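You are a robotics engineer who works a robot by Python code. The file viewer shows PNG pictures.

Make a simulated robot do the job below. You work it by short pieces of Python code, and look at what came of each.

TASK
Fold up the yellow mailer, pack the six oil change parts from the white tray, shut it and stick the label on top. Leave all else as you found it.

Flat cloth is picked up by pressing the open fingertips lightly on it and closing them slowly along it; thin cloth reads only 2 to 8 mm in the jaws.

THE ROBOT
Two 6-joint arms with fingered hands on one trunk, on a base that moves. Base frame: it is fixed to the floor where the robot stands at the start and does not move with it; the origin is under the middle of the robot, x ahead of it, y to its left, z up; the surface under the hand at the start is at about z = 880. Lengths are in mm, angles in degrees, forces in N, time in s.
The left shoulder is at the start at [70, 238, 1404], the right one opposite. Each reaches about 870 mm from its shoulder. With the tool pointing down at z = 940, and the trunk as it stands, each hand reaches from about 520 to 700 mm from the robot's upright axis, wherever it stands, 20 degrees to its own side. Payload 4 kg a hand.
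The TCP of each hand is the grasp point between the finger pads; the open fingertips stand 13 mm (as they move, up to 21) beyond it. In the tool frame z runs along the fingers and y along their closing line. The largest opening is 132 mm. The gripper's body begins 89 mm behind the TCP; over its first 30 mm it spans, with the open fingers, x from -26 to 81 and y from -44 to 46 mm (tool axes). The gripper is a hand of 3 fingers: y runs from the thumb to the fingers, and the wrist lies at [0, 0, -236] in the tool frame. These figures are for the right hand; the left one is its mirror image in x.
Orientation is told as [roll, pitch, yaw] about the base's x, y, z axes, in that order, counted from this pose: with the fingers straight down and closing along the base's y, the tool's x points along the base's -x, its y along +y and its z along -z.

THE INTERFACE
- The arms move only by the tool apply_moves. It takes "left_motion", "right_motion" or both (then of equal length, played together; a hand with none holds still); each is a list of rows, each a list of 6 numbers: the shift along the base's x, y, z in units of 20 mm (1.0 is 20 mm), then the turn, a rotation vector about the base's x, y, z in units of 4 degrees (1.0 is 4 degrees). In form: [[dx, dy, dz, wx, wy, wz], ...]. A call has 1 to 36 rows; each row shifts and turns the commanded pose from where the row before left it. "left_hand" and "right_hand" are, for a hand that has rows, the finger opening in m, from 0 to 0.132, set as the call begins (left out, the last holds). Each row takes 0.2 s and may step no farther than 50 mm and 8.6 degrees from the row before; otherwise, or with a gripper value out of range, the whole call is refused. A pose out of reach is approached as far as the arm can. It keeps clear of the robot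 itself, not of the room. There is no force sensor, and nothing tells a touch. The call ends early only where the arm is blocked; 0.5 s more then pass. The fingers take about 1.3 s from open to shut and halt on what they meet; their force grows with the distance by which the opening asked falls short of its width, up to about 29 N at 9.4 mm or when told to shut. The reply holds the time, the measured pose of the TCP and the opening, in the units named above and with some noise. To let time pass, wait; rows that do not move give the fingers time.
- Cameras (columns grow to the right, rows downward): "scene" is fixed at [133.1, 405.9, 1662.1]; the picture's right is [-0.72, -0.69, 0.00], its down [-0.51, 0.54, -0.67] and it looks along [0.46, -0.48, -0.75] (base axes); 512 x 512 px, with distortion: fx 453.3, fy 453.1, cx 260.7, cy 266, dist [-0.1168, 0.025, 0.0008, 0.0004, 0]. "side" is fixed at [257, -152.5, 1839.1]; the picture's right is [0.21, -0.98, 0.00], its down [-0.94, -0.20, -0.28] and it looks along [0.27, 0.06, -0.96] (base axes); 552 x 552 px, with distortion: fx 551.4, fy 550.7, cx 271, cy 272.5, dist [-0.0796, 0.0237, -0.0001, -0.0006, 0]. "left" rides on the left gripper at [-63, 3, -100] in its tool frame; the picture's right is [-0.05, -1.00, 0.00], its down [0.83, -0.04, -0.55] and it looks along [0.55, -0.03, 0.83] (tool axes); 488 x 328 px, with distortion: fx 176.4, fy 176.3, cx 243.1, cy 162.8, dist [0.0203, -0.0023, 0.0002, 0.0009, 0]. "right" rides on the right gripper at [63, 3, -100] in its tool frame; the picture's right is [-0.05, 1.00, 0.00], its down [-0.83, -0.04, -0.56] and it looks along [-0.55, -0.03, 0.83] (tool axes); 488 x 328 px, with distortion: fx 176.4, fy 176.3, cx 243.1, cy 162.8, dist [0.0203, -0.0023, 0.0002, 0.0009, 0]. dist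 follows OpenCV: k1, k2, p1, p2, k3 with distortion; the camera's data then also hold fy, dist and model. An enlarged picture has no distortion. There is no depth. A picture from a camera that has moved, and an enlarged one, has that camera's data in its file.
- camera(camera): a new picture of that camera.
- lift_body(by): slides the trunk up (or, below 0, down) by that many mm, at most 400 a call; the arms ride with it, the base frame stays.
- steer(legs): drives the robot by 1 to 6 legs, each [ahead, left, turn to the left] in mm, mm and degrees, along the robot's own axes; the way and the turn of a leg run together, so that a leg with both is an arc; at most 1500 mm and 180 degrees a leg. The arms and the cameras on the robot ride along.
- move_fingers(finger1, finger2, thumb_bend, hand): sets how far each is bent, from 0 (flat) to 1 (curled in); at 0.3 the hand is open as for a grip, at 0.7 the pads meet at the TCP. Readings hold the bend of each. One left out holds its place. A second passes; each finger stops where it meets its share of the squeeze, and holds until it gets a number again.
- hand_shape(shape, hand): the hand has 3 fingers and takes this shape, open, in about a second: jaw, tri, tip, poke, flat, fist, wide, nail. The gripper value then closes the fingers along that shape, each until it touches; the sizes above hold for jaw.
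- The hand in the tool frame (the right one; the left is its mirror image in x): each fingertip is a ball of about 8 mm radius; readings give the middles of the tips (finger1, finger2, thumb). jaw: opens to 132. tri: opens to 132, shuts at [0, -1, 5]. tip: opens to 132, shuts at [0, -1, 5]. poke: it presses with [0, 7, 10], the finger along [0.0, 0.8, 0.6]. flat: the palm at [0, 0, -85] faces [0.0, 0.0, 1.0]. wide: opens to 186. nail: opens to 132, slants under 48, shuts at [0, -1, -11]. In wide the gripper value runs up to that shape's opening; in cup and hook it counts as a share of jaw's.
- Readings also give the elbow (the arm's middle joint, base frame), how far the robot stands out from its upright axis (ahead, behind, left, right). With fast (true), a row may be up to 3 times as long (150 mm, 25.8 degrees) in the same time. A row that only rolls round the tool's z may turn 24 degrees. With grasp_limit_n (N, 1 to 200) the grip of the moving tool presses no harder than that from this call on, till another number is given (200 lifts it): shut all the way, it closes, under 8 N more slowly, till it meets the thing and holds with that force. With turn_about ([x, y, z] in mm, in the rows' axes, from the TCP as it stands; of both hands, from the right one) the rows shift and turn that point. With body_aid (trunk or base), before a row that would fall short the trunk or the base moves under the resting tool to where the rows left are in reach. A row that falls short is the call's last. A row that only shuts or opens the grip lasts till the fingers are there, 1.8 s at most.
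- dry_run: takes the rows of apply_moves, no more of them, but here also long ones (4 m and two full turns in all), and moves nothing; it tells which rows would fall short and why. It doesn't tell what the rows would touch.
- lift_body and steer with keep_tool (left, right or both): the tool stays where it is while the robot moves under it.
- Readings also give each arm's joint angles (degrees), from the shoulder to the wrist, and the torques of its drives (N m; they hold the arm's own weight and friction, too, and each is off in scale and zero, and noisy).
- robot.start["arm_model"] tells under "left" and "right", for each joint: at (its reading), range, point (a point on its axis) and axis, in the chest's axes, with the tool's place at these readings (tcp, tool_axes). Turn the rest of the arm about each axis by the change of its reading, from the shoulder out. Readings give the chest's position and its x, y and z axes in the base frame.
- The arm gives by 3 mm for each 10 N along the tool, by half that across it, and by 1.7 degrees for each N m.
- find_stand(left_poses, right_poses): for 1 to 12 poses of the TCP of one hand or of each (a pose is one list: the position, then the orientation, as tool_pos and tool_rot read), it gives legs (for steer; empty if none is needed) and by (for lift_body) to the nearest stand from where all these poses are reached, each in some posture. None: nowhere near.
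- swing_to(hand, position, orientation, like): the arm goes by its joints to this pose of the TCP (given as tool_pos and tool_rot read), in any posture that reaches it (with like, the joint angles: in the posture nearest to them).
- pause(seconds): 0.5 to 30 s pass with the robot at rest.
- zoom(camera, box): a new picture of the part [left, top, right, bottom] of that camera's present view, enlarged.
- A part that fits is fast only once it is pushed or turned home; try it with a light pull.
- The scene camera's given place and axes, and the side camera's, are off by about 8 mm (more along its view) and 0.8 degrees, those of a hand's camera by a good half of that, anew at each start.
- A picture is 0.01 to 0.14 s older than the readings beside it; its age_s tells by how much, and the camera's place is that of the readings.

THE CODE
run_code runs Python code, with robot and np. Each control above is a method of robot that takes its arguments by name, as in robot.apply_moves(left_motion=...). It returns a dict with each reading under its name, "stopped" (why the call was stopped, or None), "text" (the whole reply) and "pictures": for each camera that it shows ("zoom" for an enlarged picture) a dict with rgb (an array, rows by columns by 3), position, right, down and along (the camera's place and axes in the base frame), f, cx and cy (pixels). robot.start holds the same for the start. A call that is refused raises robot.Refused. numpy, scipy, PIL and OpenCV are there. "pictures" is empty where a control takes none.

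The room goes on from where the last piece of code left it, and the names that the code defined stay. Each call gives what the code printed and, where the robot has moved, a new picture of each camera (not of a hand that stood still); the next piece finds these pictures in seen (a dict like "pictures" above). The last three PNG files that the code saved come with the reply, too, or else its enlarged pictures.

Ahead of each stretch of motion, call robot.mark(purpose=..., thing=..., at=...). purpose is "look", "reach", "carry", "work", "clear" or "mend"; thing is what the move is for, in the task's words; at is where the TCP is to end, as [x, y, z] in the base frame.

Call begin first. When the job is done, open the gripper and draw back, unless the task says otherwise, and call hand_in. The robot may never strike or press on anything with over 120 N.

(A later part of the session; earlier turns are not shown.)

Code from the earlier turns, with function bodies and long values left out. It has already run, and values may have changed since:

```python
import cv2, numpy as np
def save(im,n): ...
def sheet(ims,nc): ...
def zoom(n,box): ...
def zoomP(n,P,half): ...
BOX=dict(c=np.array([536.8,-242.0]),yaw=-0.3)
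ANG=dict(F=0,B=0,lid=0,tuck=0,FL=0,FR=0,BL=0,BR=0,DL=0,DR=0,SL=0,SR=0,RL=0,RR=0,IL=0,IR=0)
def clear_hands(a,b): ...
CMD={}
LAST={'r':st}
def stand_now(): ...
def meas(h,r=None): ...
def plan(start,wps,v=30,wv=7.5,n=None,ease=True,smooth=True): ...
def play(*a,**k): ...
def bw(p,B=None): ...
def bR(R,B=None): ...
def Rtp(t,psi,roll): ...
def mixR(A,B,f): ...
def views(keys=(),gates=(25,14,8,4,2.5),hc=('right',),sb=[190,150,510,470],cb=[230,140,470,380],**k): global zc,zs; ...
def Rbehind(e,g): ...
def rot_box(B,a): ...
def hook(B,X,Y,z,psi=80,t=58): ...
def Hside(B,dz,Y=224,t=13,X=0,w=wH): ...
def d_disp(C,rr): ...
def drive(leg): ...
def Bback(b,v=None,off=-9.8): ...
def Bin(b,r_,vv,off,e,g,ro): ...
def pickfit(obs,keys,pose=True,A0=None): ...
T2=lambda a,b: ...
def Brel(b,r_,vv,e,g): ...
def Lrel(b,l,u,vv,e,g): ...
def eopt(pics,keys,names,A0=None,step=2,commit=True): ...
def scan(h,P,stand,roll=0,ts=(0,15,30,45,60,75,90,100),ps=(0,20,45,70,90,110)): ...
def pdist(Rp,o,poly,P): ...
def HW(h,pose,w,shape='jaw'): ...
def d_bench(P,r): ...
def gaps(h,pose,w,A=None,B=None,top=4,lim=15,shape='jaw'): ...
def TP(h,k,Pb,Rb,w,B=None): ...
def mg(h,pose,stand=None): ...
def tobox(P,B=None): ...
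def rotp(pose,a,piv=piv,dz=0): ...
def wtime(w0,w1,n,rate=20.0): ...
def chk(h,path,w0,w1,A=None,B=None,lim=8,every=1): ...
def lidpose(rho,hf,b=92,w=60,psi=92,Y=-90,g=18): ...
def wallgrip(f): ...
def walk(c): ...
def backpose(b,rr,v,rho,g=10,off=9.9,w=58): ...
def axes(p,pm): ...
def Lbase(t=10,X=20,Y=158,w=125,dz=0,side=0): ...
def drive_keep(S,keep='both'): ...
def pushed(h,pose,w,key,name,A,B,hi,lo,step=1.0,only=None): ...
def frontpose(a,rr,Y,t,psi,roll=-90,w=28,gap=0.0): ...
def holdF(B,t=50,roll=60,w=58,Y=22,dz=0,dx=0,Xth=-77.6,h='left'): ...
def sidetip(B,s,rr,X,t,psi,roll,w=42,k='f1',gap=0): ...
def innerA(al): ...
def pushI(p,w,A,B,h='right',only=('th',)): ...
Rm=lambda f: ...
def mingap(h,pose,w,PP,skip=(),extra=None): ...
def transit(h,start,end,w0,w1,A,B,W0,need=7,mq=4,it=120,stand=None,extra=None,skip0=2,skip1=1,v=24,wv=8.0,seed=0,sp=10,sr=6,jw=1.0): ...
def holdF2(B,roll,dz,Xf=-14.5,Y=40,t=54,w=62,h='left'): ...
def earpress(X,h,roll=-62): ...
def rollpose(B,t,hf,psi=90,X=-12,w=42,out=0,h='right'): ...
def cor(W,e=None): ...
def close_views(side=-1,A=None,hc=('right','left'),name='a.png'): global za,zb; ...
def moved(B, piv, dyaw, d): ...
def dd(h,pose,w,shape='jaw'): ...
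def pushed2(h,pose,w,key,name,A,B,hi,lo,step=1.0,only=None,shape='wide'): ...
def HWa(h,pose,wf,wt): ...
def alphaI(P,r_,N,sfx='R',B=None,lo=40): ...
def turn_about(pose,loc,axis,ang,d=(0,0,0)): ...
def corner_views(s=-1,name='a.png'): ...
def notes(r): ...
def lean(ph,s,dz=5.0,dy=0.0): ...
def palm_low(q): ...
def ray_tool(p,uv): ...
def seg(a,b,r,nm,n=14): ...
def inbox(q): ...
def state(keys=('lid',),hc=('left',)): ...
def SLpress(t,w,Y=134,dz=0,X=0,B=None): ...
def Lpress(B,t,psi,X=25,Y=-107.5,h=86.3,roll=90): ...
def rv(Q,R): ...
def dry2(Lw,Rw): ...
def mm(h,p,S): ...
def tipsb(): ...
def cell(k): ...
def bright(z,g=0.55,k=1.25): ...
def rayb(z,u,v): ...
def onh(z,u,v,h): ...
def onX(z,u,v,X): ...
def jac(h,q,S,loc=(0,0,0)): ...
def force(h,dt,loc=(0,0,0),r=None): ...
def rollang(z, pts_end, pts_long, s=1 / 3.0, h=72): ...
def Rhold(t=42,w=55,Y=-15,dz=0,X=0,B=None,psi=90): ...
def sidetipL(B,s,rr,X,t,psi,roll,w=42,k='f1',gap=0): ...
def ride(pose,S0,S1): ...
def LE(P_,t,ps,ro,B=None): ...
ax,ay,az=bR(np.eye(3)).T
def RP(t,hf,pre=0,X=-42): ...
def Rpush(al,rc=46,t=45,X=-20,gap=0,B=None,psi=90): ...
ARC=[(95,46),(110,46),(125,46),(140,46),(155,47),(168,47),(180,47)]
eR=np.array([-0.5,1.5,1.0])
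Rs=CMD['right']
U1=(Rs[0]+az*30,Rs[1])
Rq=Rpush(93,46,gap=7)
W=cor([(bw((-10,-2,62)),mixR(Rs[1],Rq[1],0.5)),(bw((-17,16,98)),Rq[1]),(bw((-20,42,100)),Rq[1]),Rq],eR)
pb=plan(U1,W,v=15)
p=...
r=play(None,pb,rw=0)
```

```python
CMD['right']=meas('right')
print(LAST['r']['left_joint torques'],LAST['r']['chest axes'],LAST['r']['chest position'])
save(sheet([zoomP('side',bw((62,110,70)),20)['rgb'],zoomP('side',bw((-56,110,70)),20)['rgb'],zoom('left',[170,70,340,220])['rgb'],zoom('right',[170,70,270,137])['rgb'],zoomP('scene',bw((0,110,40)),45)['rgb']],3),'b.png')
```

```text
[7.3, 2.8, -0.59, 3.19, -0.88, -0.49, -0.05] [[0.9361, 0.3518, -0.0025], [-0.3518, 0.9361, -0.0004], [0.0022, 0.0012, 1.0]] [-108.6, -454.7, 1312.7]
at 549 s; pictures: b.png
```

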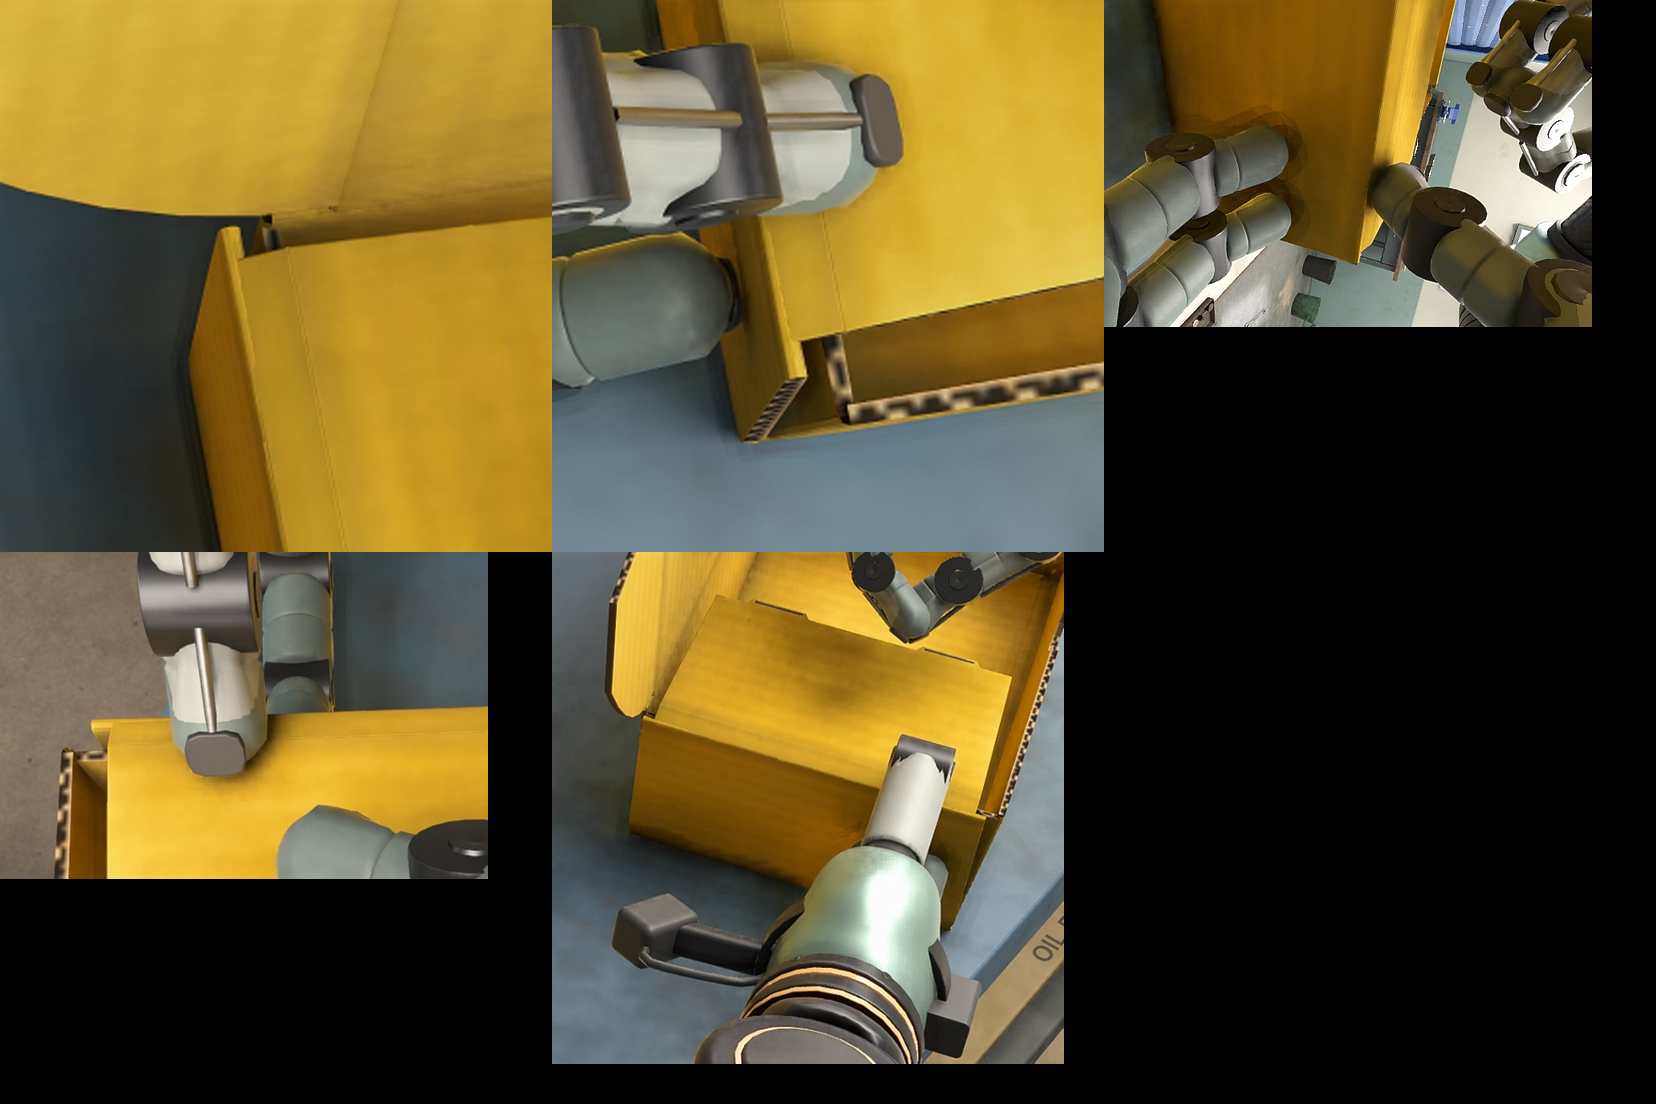

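```python
ax,ay,az=bR(np.eye(3)).T
Ls=CMD['left']
pl=[(Ls[0]-az*a-ay*b,Ls[1]) for a,b in ((5,0.5),(10,2.5),(13,4.5),(15,6))]
pr=plan(CMD['right'],[Rpush(94,46,gap=2)],n=4)
robot.mark(purpose='work',thing='yellow mailer (roll the left inner wall down)',at=[float(x) for x in Rpush(180,47)[0]])
r=play(pl,pr); print(r['left_fingertips'],r['left_joint torques'])
views((),hc=('right',),sb=[190,170,510,450],cb=[250,120,470,380]); tipsb()
def lviews(name='b.png'): save(sheet([zoomP('side',bw((62,110,70)),20)['rgb'],zoomP('side',bw((-56,110,70)),20)['rgb'],zoom('left',[170,70,340,220])['rgb'],zoom('right',[130,20,370,180])['rgb'],zoomP('scene',bw((0,110,40)),45)['rgb'],zoomP('side',bw((0,80,40)),45)['rgb']],3),name)
lviews()
```

```text
t 551.7 stopped None stand [-110.5 -456.1   20.6  -92.1]
left [ 420.2 -218.3  927.2] w 30.3 q [ 31   2  56  72 -89  87]  err [ 5.15  4.97 13.61] rot [-0.83 -0.87 -0.24]
right [ 459.5 -272.3  969.6] w 0.3 q [  37   -5   69   42 -100   12]  err [-1.3  -1.93 -0.65] rot [ 0.27 -0.42  0.07]
[[-11.8, 15.6, 3.5], [12.5, 13.2, 3.2], [-0.3, -32.3, 5.9]] [3.25, 1.85, -0.86, 0.61, -3.63, 0.32, 0.14]
box [ 502.03 -317.63   21.99] {} n 572 rms 1.22
left [[-26.7, 124.7, 31.2], [-51.1, 124.3, 33.4], [-38.7, 106.2, 75.4]]
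right [[-21.1, 69.0, 94.9], [-19.7, 51.7, 78.2], [-22.7, 59.7, 88.5]]
at 560 s; pictures: scene, right, left, side, a.png, b.png
```

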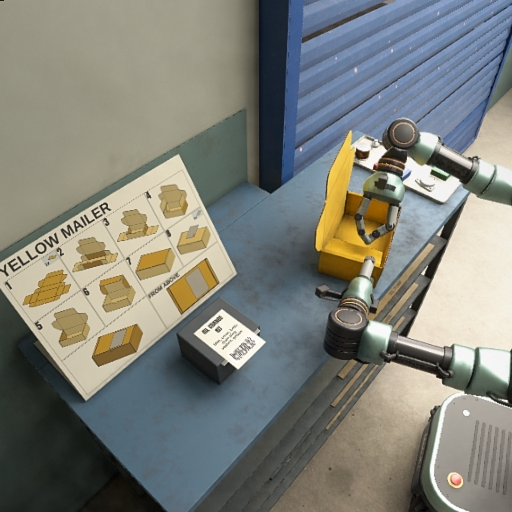

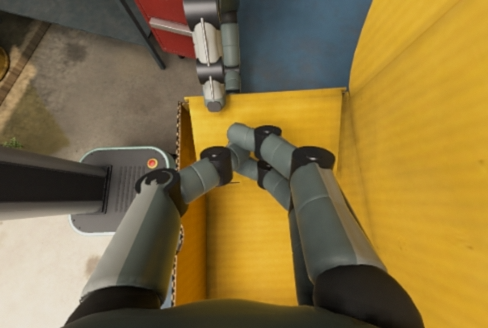

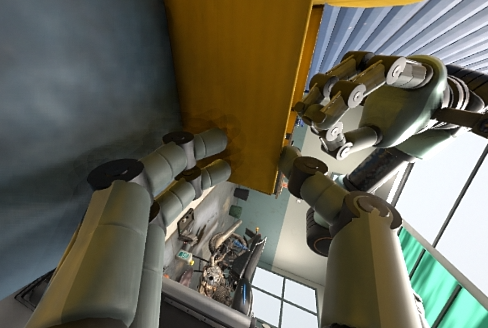

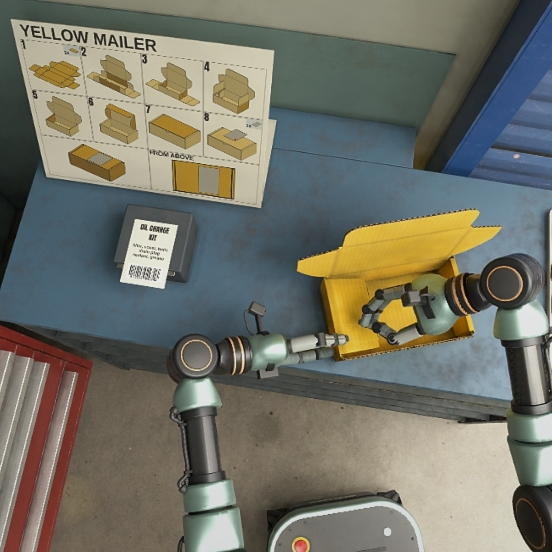

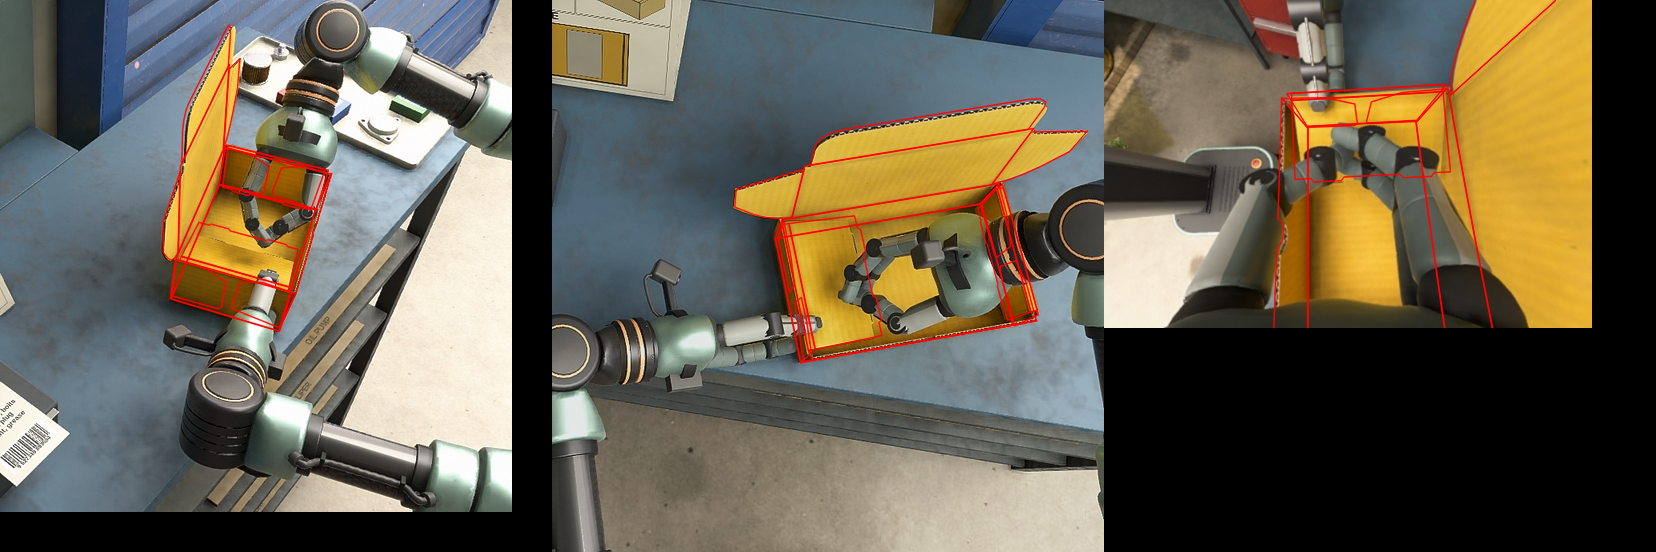

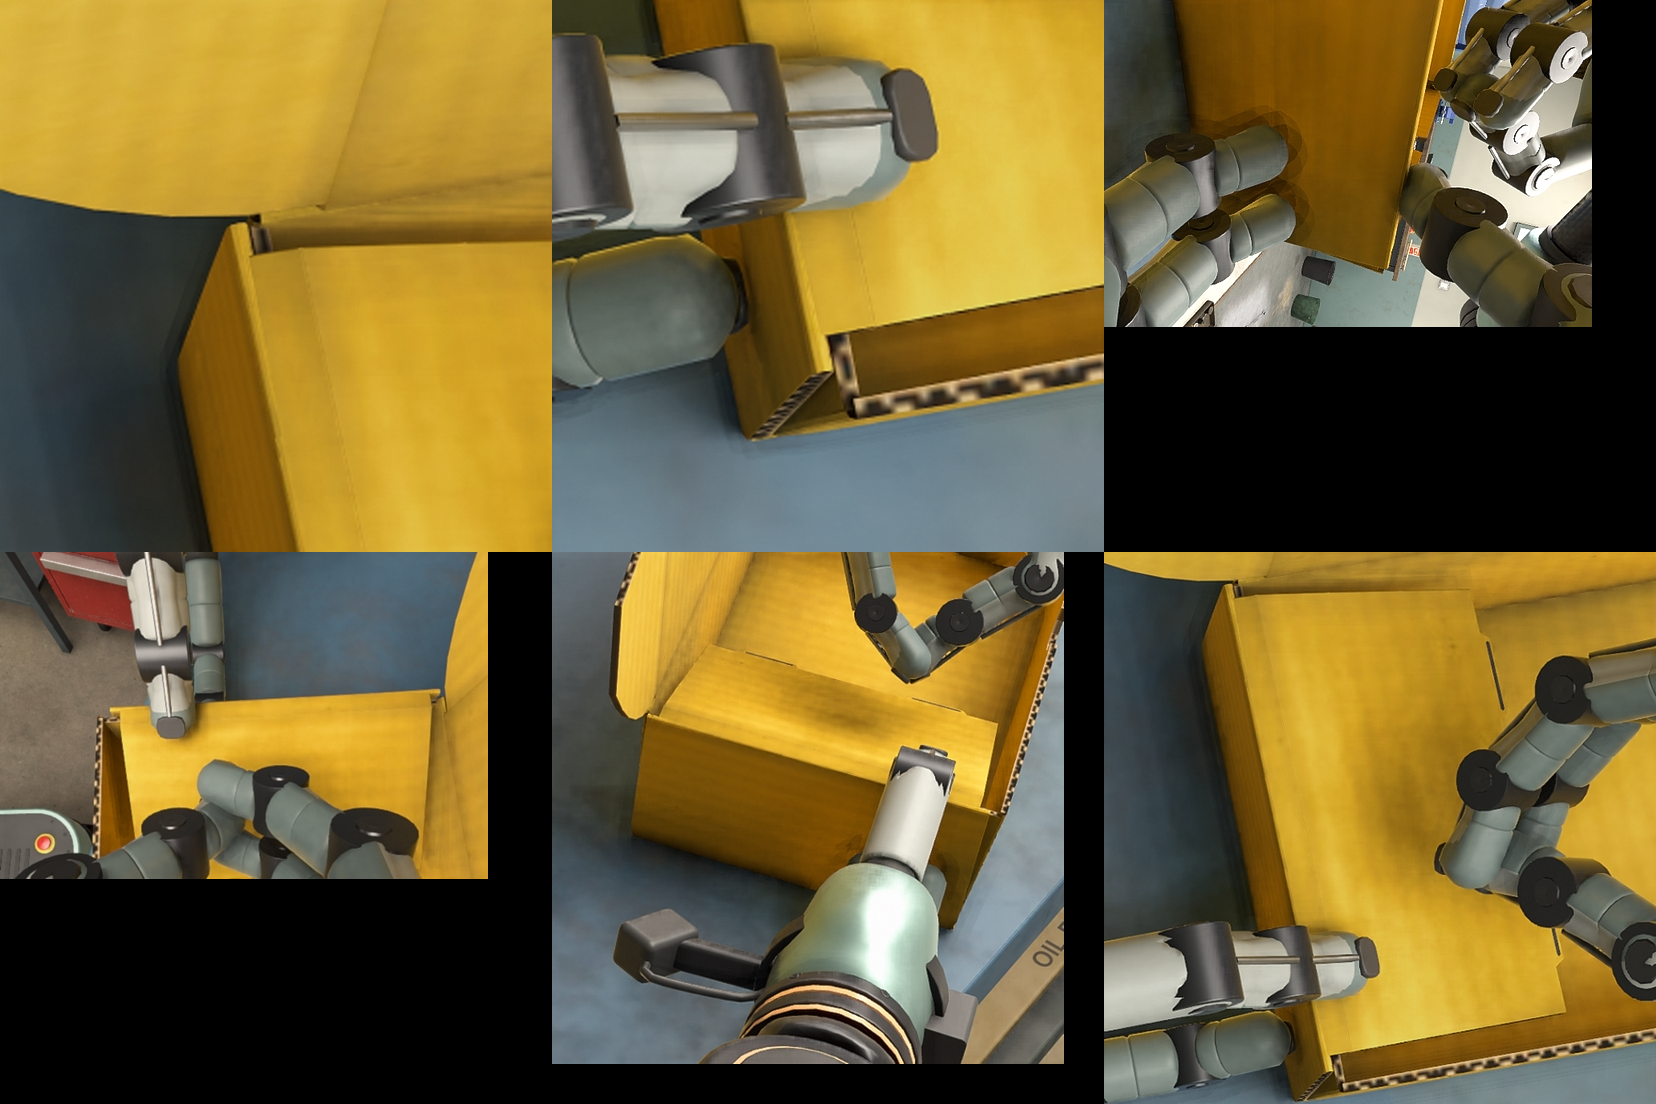

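```python
eR=np.array([1.0,1.5,0.5])
tqR=np.array(LAST['r']['right_joint torques'])
W=cor([Rpush(108,47),Rpush(122,47),Rpush(136,48),Rpush(150,49)],eR)
r=play(None,plan(CMD['right'],W,v=8)); print(r['left_fingertips'],r['left_joint torques'],r['right_fingertips'])
print(force('right',np.array(r['right_joint torques'])-tqR))
ANG.update(RL=100,IL=45,FL=90)
views((),hc=('right',),sb=[190,170,510,450],cb=[250,120,470,380]); tipsb(); lviews()
```

```text
t 564.9 stopped None stand [-110.5 -456.1   20.6  -90.5]
left [ 419.1 -219.8  927. ] w 29.8 q [ 31   2  56  72 -89  87]  err [ 4.05  3.47 13.41] rot [-0.59 -0.67 -0.14]
right [ 459.1 -263.3  920.3] w 0.3 q [ 38  -6  59  41 -94   6]  err [ 0.04 -2.64  1.8 ] rot [ 0.17 -0.16 -0.  ]
[[-11.8, 15.6, 3.5], [12.5, 13.2, 3.2], [0.1, -32.2, 5.2]] [3.06, 2.06, -0.27, 1.34, -3.25, 0.18, 0.04] [[11.6, 1.1, 3.1], [-12.3, 2.7, 3.5], [-0.4, 0.2, 0.5]]
(array([-1.6,  3.6, -4.1]), array([-2.3, -1.8,  0. , -1.4, -0. , -0. ,  0. ]))
box [ 502.37 -317.94   22.13] {} n 580 rms 1.19
left [[-28.2, 124.3, 31.0], [-52.6, 123.9, 33.2], [-40.5, 106.3, 75.2]]
right [[-18.4, 77.3, 46.1], [-16.8, 60.7, 28.9], [-19.3, 67.0, 39.5]]
at 574 s; pictures: scene, right, side, a.png, b.png
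```

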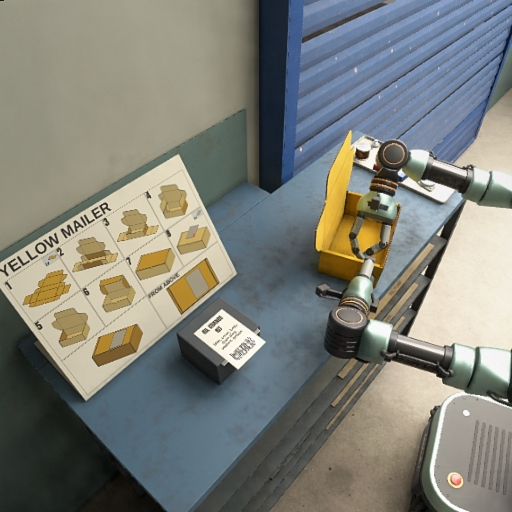

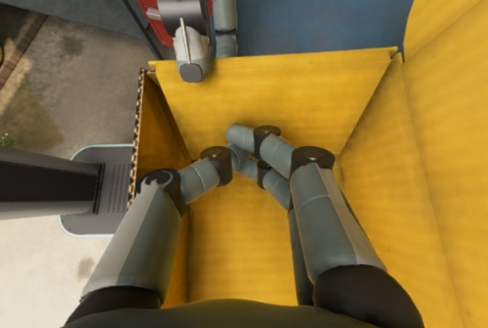

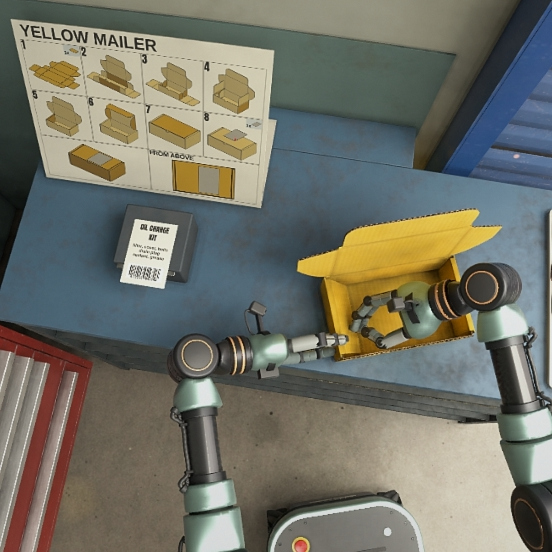

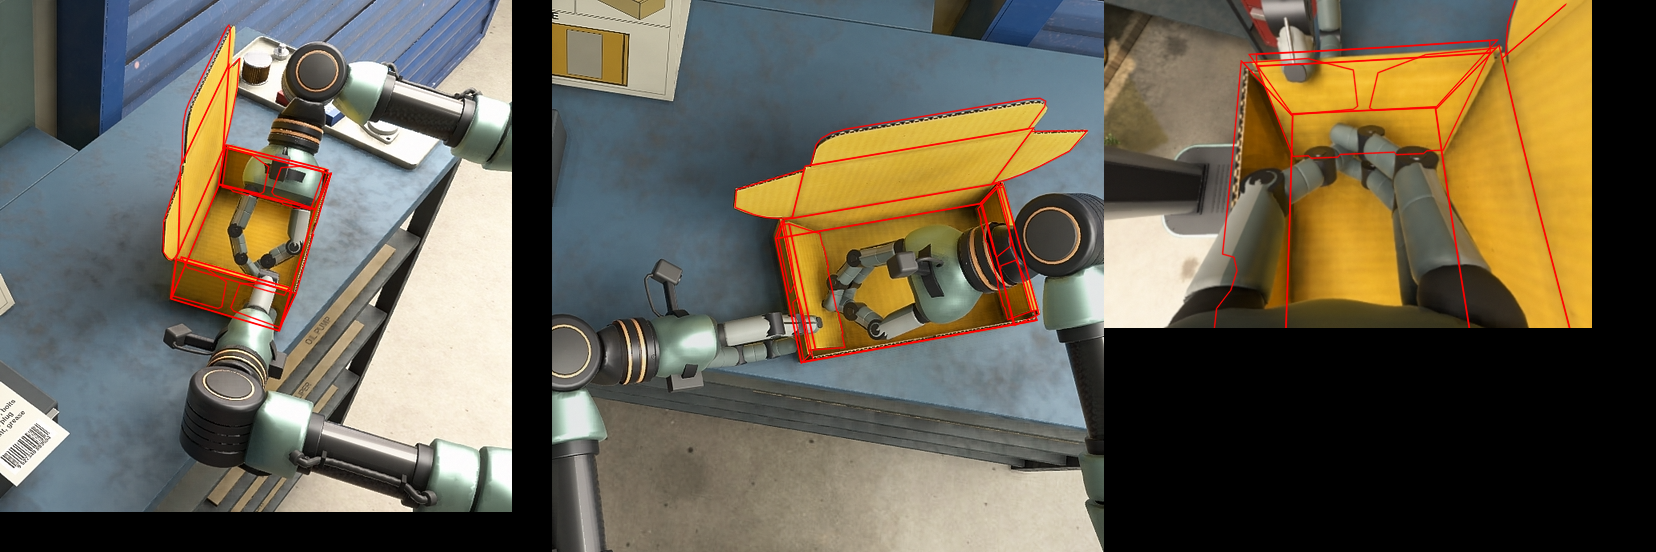

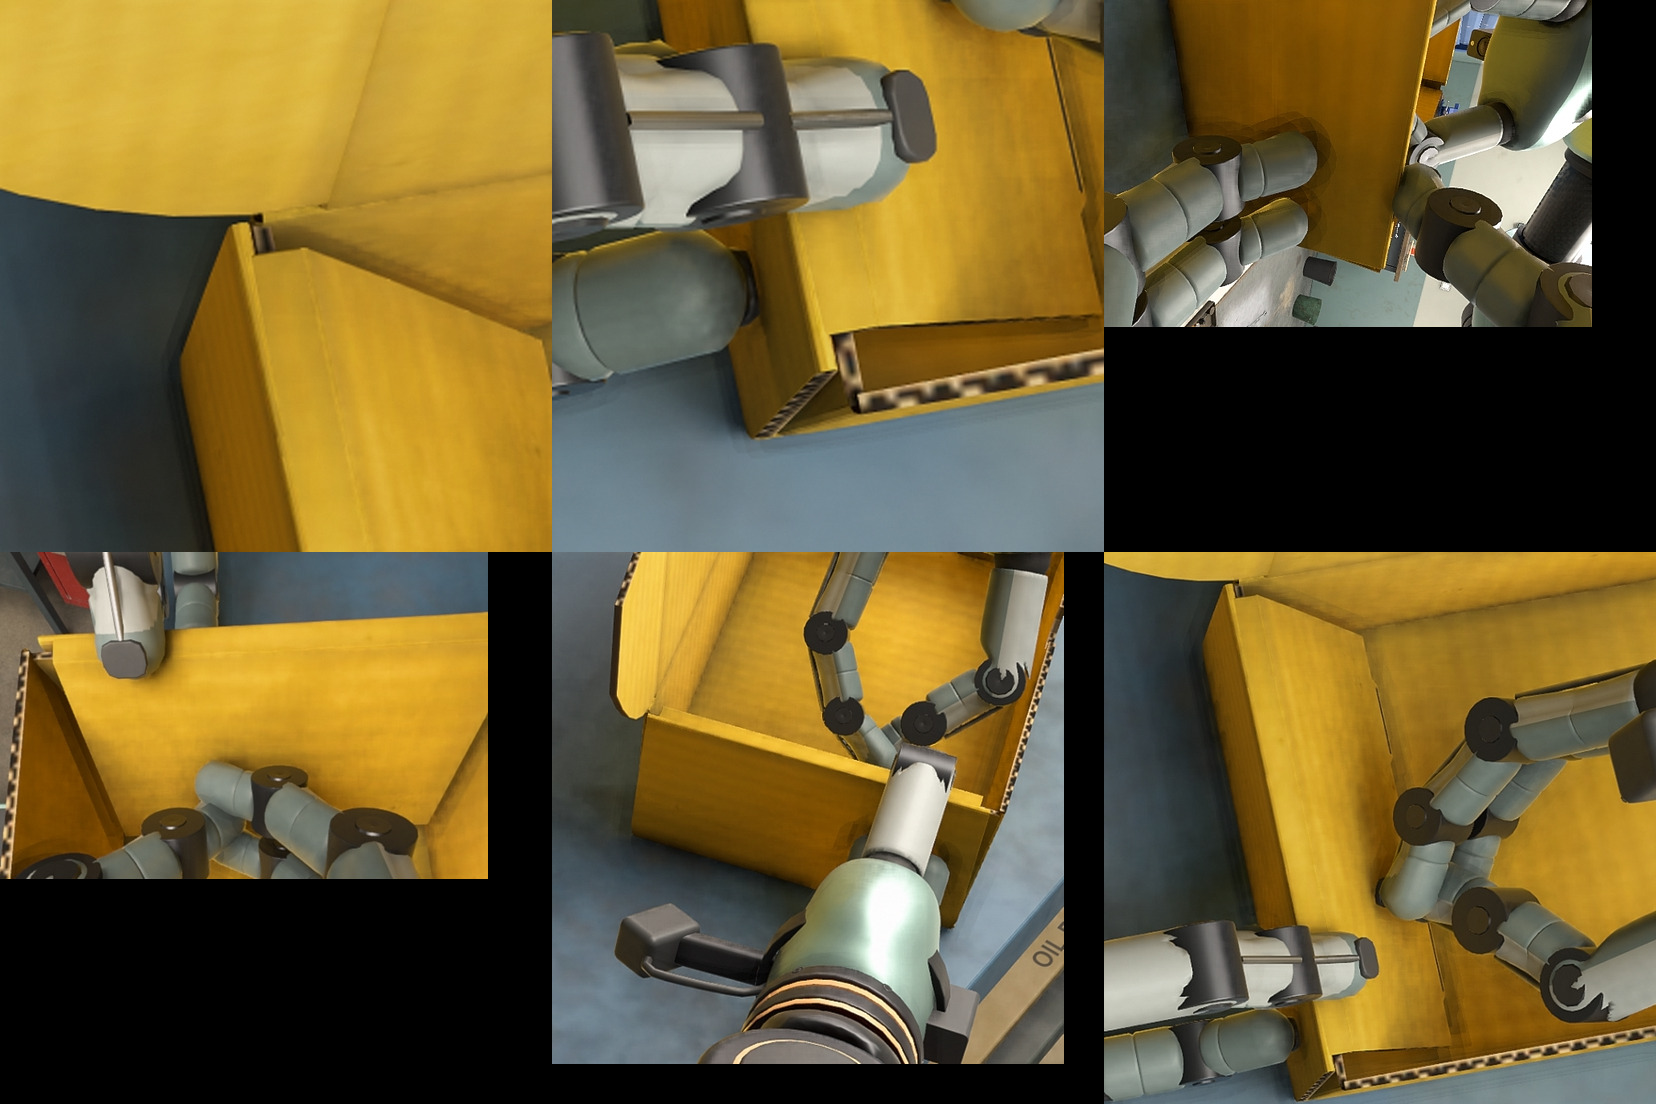

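```python
eR=np.array([0.0,2.0,0.0])
W=cor([Rpush(163,49),Rpush(173,48.5),Rpush(180,48,gap=-3)],eR)
r=play(None,plan(CMD['right'],W,v=5)); print(notes(r),r['left_fingertips'],r['left_joint torques'],r['right_fingertips'])
print(force('right',np.array(r['right_joint torques'])-tqR))
ANG.update(RL=88,IL=88)
views((),hc=('right',),sb=[190,170,510,450],cb=[250,120,470,380]); tipsb(); lviews()
save(sheet([bright(zoom('right',[180,105,350,190]),0.7,1.1),bright(zoomP('side',bw((35,104,3)),16),0.6,1.15)],2),'c.png')
```

```text
t 577.5 stopped None stand [-110.5 -456.2   20.6  -91. ]
left [ 418.1 -218.9  928.7] w 28.1 q [ 31   2  56  72 -89  87]  err [ 3.05  4.37 15.11] rot [-0.44 -0.5  -0.04]
right [ 456.5 -250.3  909.4] w 0.3 q [ 38  -7  56  40 -91   5]  err [ 5.94 -8.64  3.27] rot [ 0.25 -0.35 -0.16]
["right joints allow a turn about the tool's z of: [160.0, -170.0]"] [[-11.6, 8.1, -0.3], [12.0, 9.3, 2.2], [0.0, -29.7, 4.7]] [2.9, -0.86, -0.52, -0.06, -3.59, 1.0, 0.03] [[11.6, -3.2, -0.1], [-12.9, 2.2, 3.2], [0.7, 2.1, 1.6]]
(array([-14.6,  19.9, -12.1]), array([ -9.2, -14.1,   0. ,  -5.6,   2.1,  -1.3,   0. ]))
box [ 503.44 -314.66   23.65] {} n 592 rms 1.19
left [[-28.0, 124.7, 41.1], [-51.7, 123.5, 39.0], [-40.3, 107.2, 74.7]]
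right [[-20.2, 86.0, 37.5], [-15.1, 70.9, 17.8], [-15.0, 79.3, 28.6]]
at 578 s; pictures: scene, right, side, a.png, b.png, c.png
```

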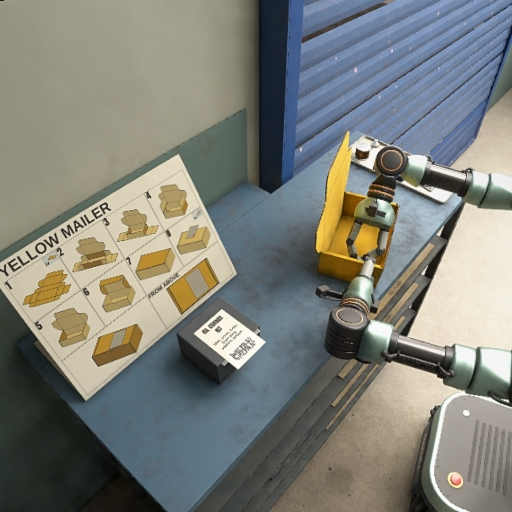

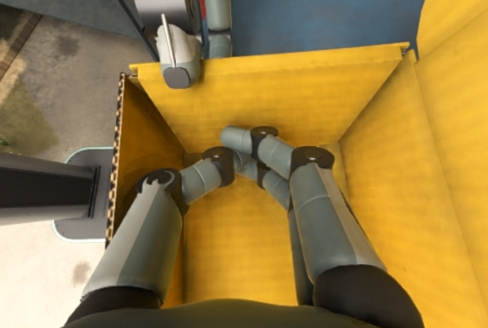

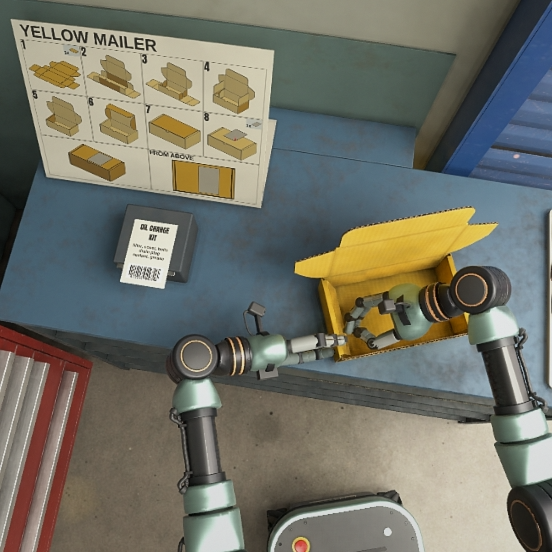

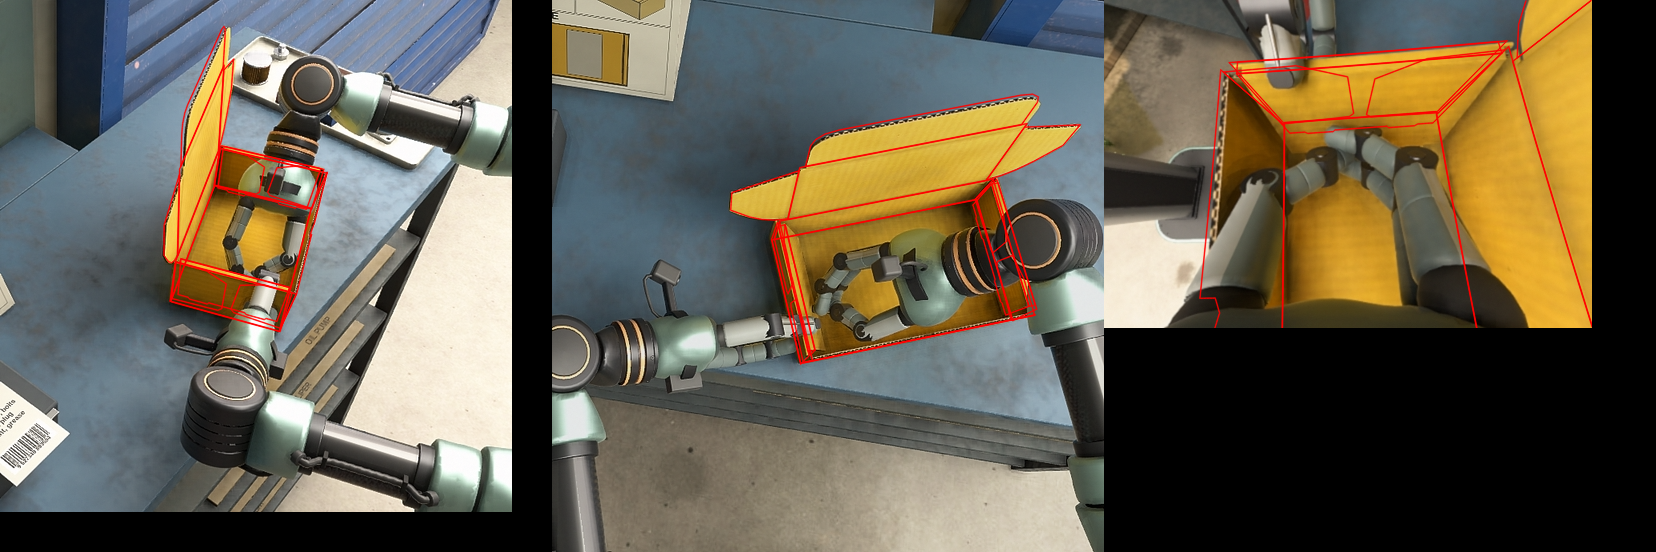

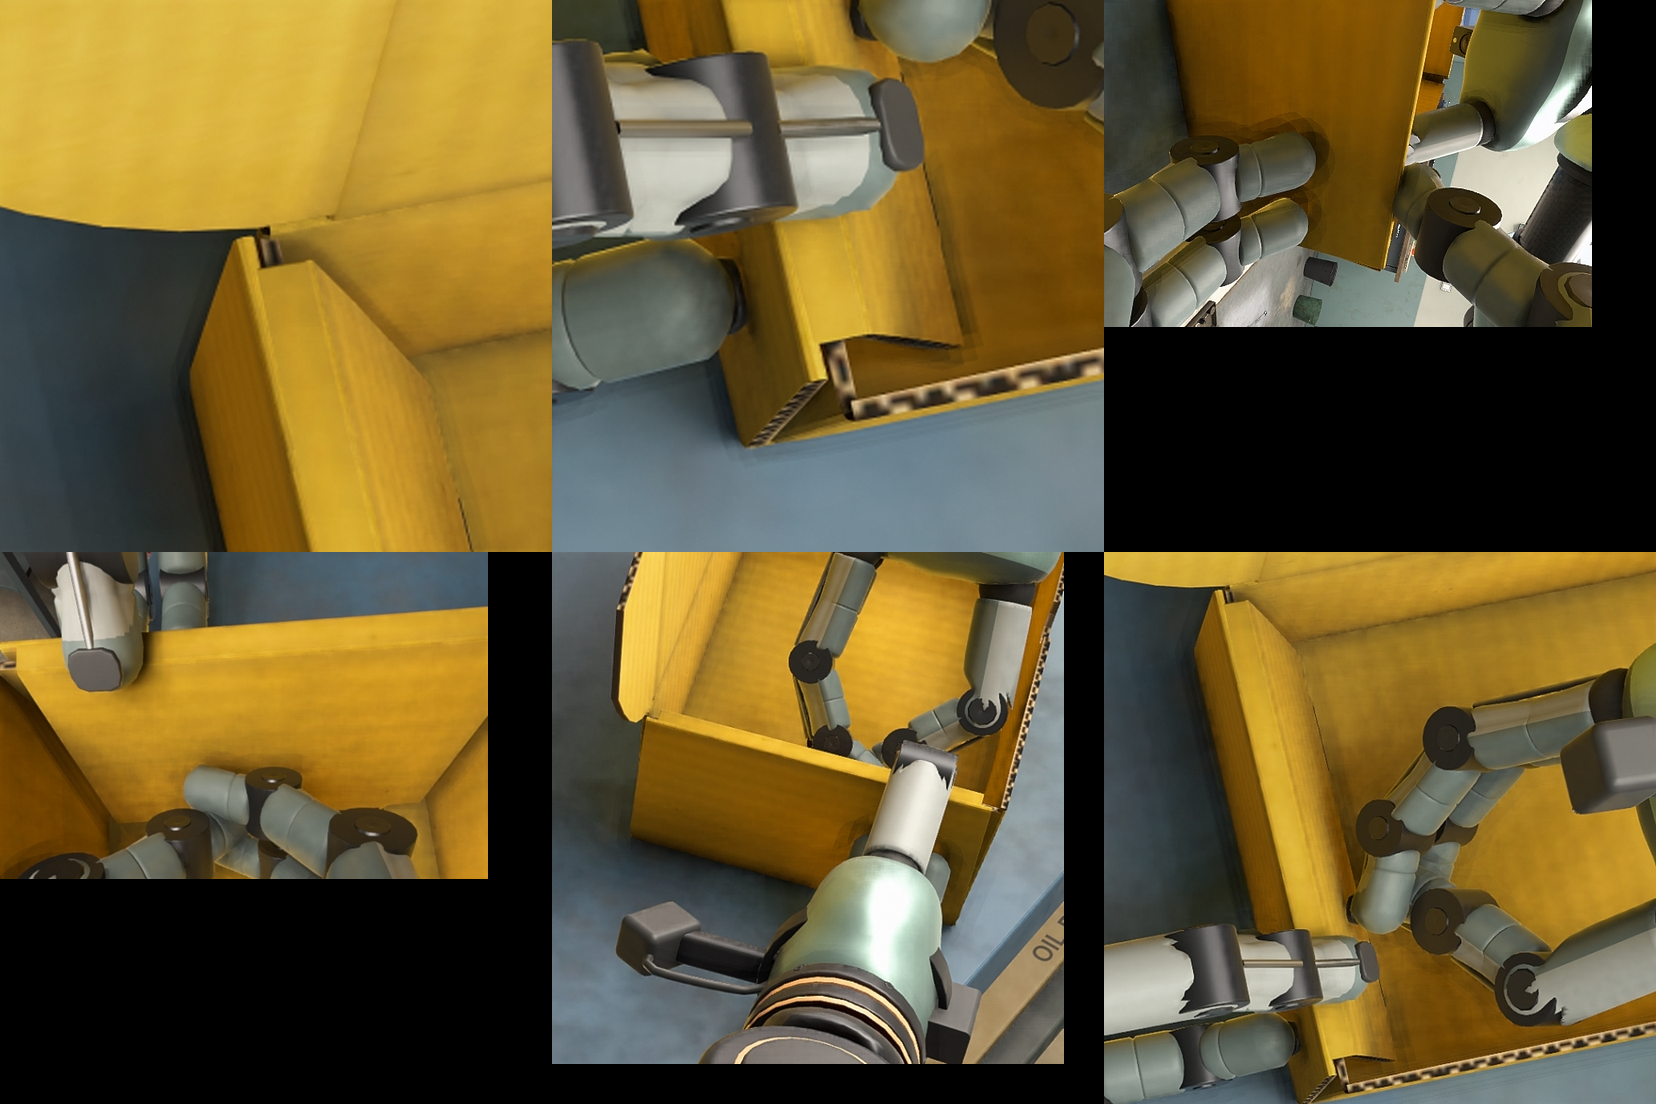

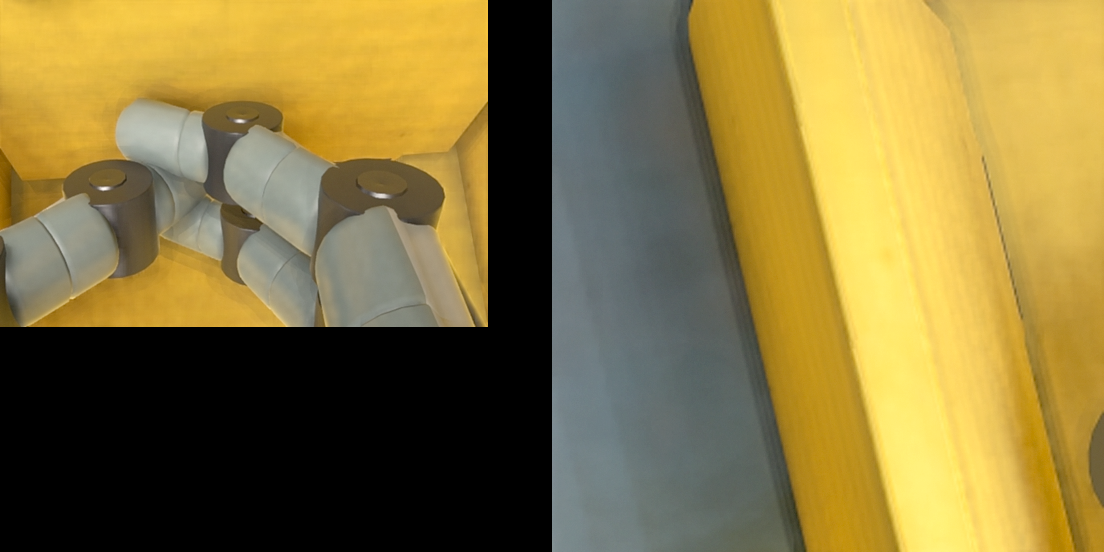

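```python
ax,ay,az=bR(np.eye(3)).T
Ls=CMD['left']; Rs=CMD['right']
pl=[(Ls[0]+az*a-ay*b,Ls[1]) for a,b in ((3,1.5),(6,3),(8,4.5),(8,5.5))]
pr=[(Rs[0]+az*a+ay*b,Rs[1]) for a,b in ((3,1),(6,2.5),(8,4.5),(9,7))]
r=play(pl,pr); print(notes(r),r['left_fingertips'],r['left_joint torques'],r['right_fingertips'])
print(force('right',np.array(r['right_joint torques'])-tqR))
views((),hc=('right',),sb=[190,170,510,450],cb=[250,120,470,380]); tipsb(); lviews()
```

```text
t 578.8 stopped None stand [-110.6 -456.1   20.6  -90.4]
left [ 417.3 -216.8  931.9] w 28.6 q [ 30   2  59  71 -89  90]  err [ 0.05 11.51 10.31] rot [ 0.45 -0.03  0.17]
right [ 453.5 -245.4  916.6] w 0.3 q [ 38  -8  58  38 -92   6]  err [  5.74 -10.16   1.47] rot [-0.45 -0.49 -0.51]
["left joints allow a turn about the tool's z of: [260.0, -80.0]", "right joints allow a turn about the tool's z of: [160.0, -170.0]"] [[-12.2, 11.3, 1.2], [12.2, 13.1, 2.1], [0.2, -26.5, 4.2]] [6.68, -9.64, -0.33, 1.73, -0.45, 1.17, -0.04] [[12.3, -4.7, -0.1], [-12.9, 2.2, 3.2], [-0.3, 2.4, 0.2]]
(array([-15.2,  28.2,  -2.9]), array([ -3.3, -20.4,   0. ,  -2.4,   5. ,  -0.3,   0. ]))
box [ 504.75 -310.55   25.1 ] {} n 572 rms 1.18
left [[-27.0, 124.4, 40.8], [-51.4, 125.4, 38.7], [-40.4, 108.4, 74.8]]
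right [[-23.0, 89.7, 45.1], [-16.9, 73.6, 25.1], [-16.4, 80.5, 36.1]]
at 579 s; pictures: scene, right, left, side, a.png, b.png
```

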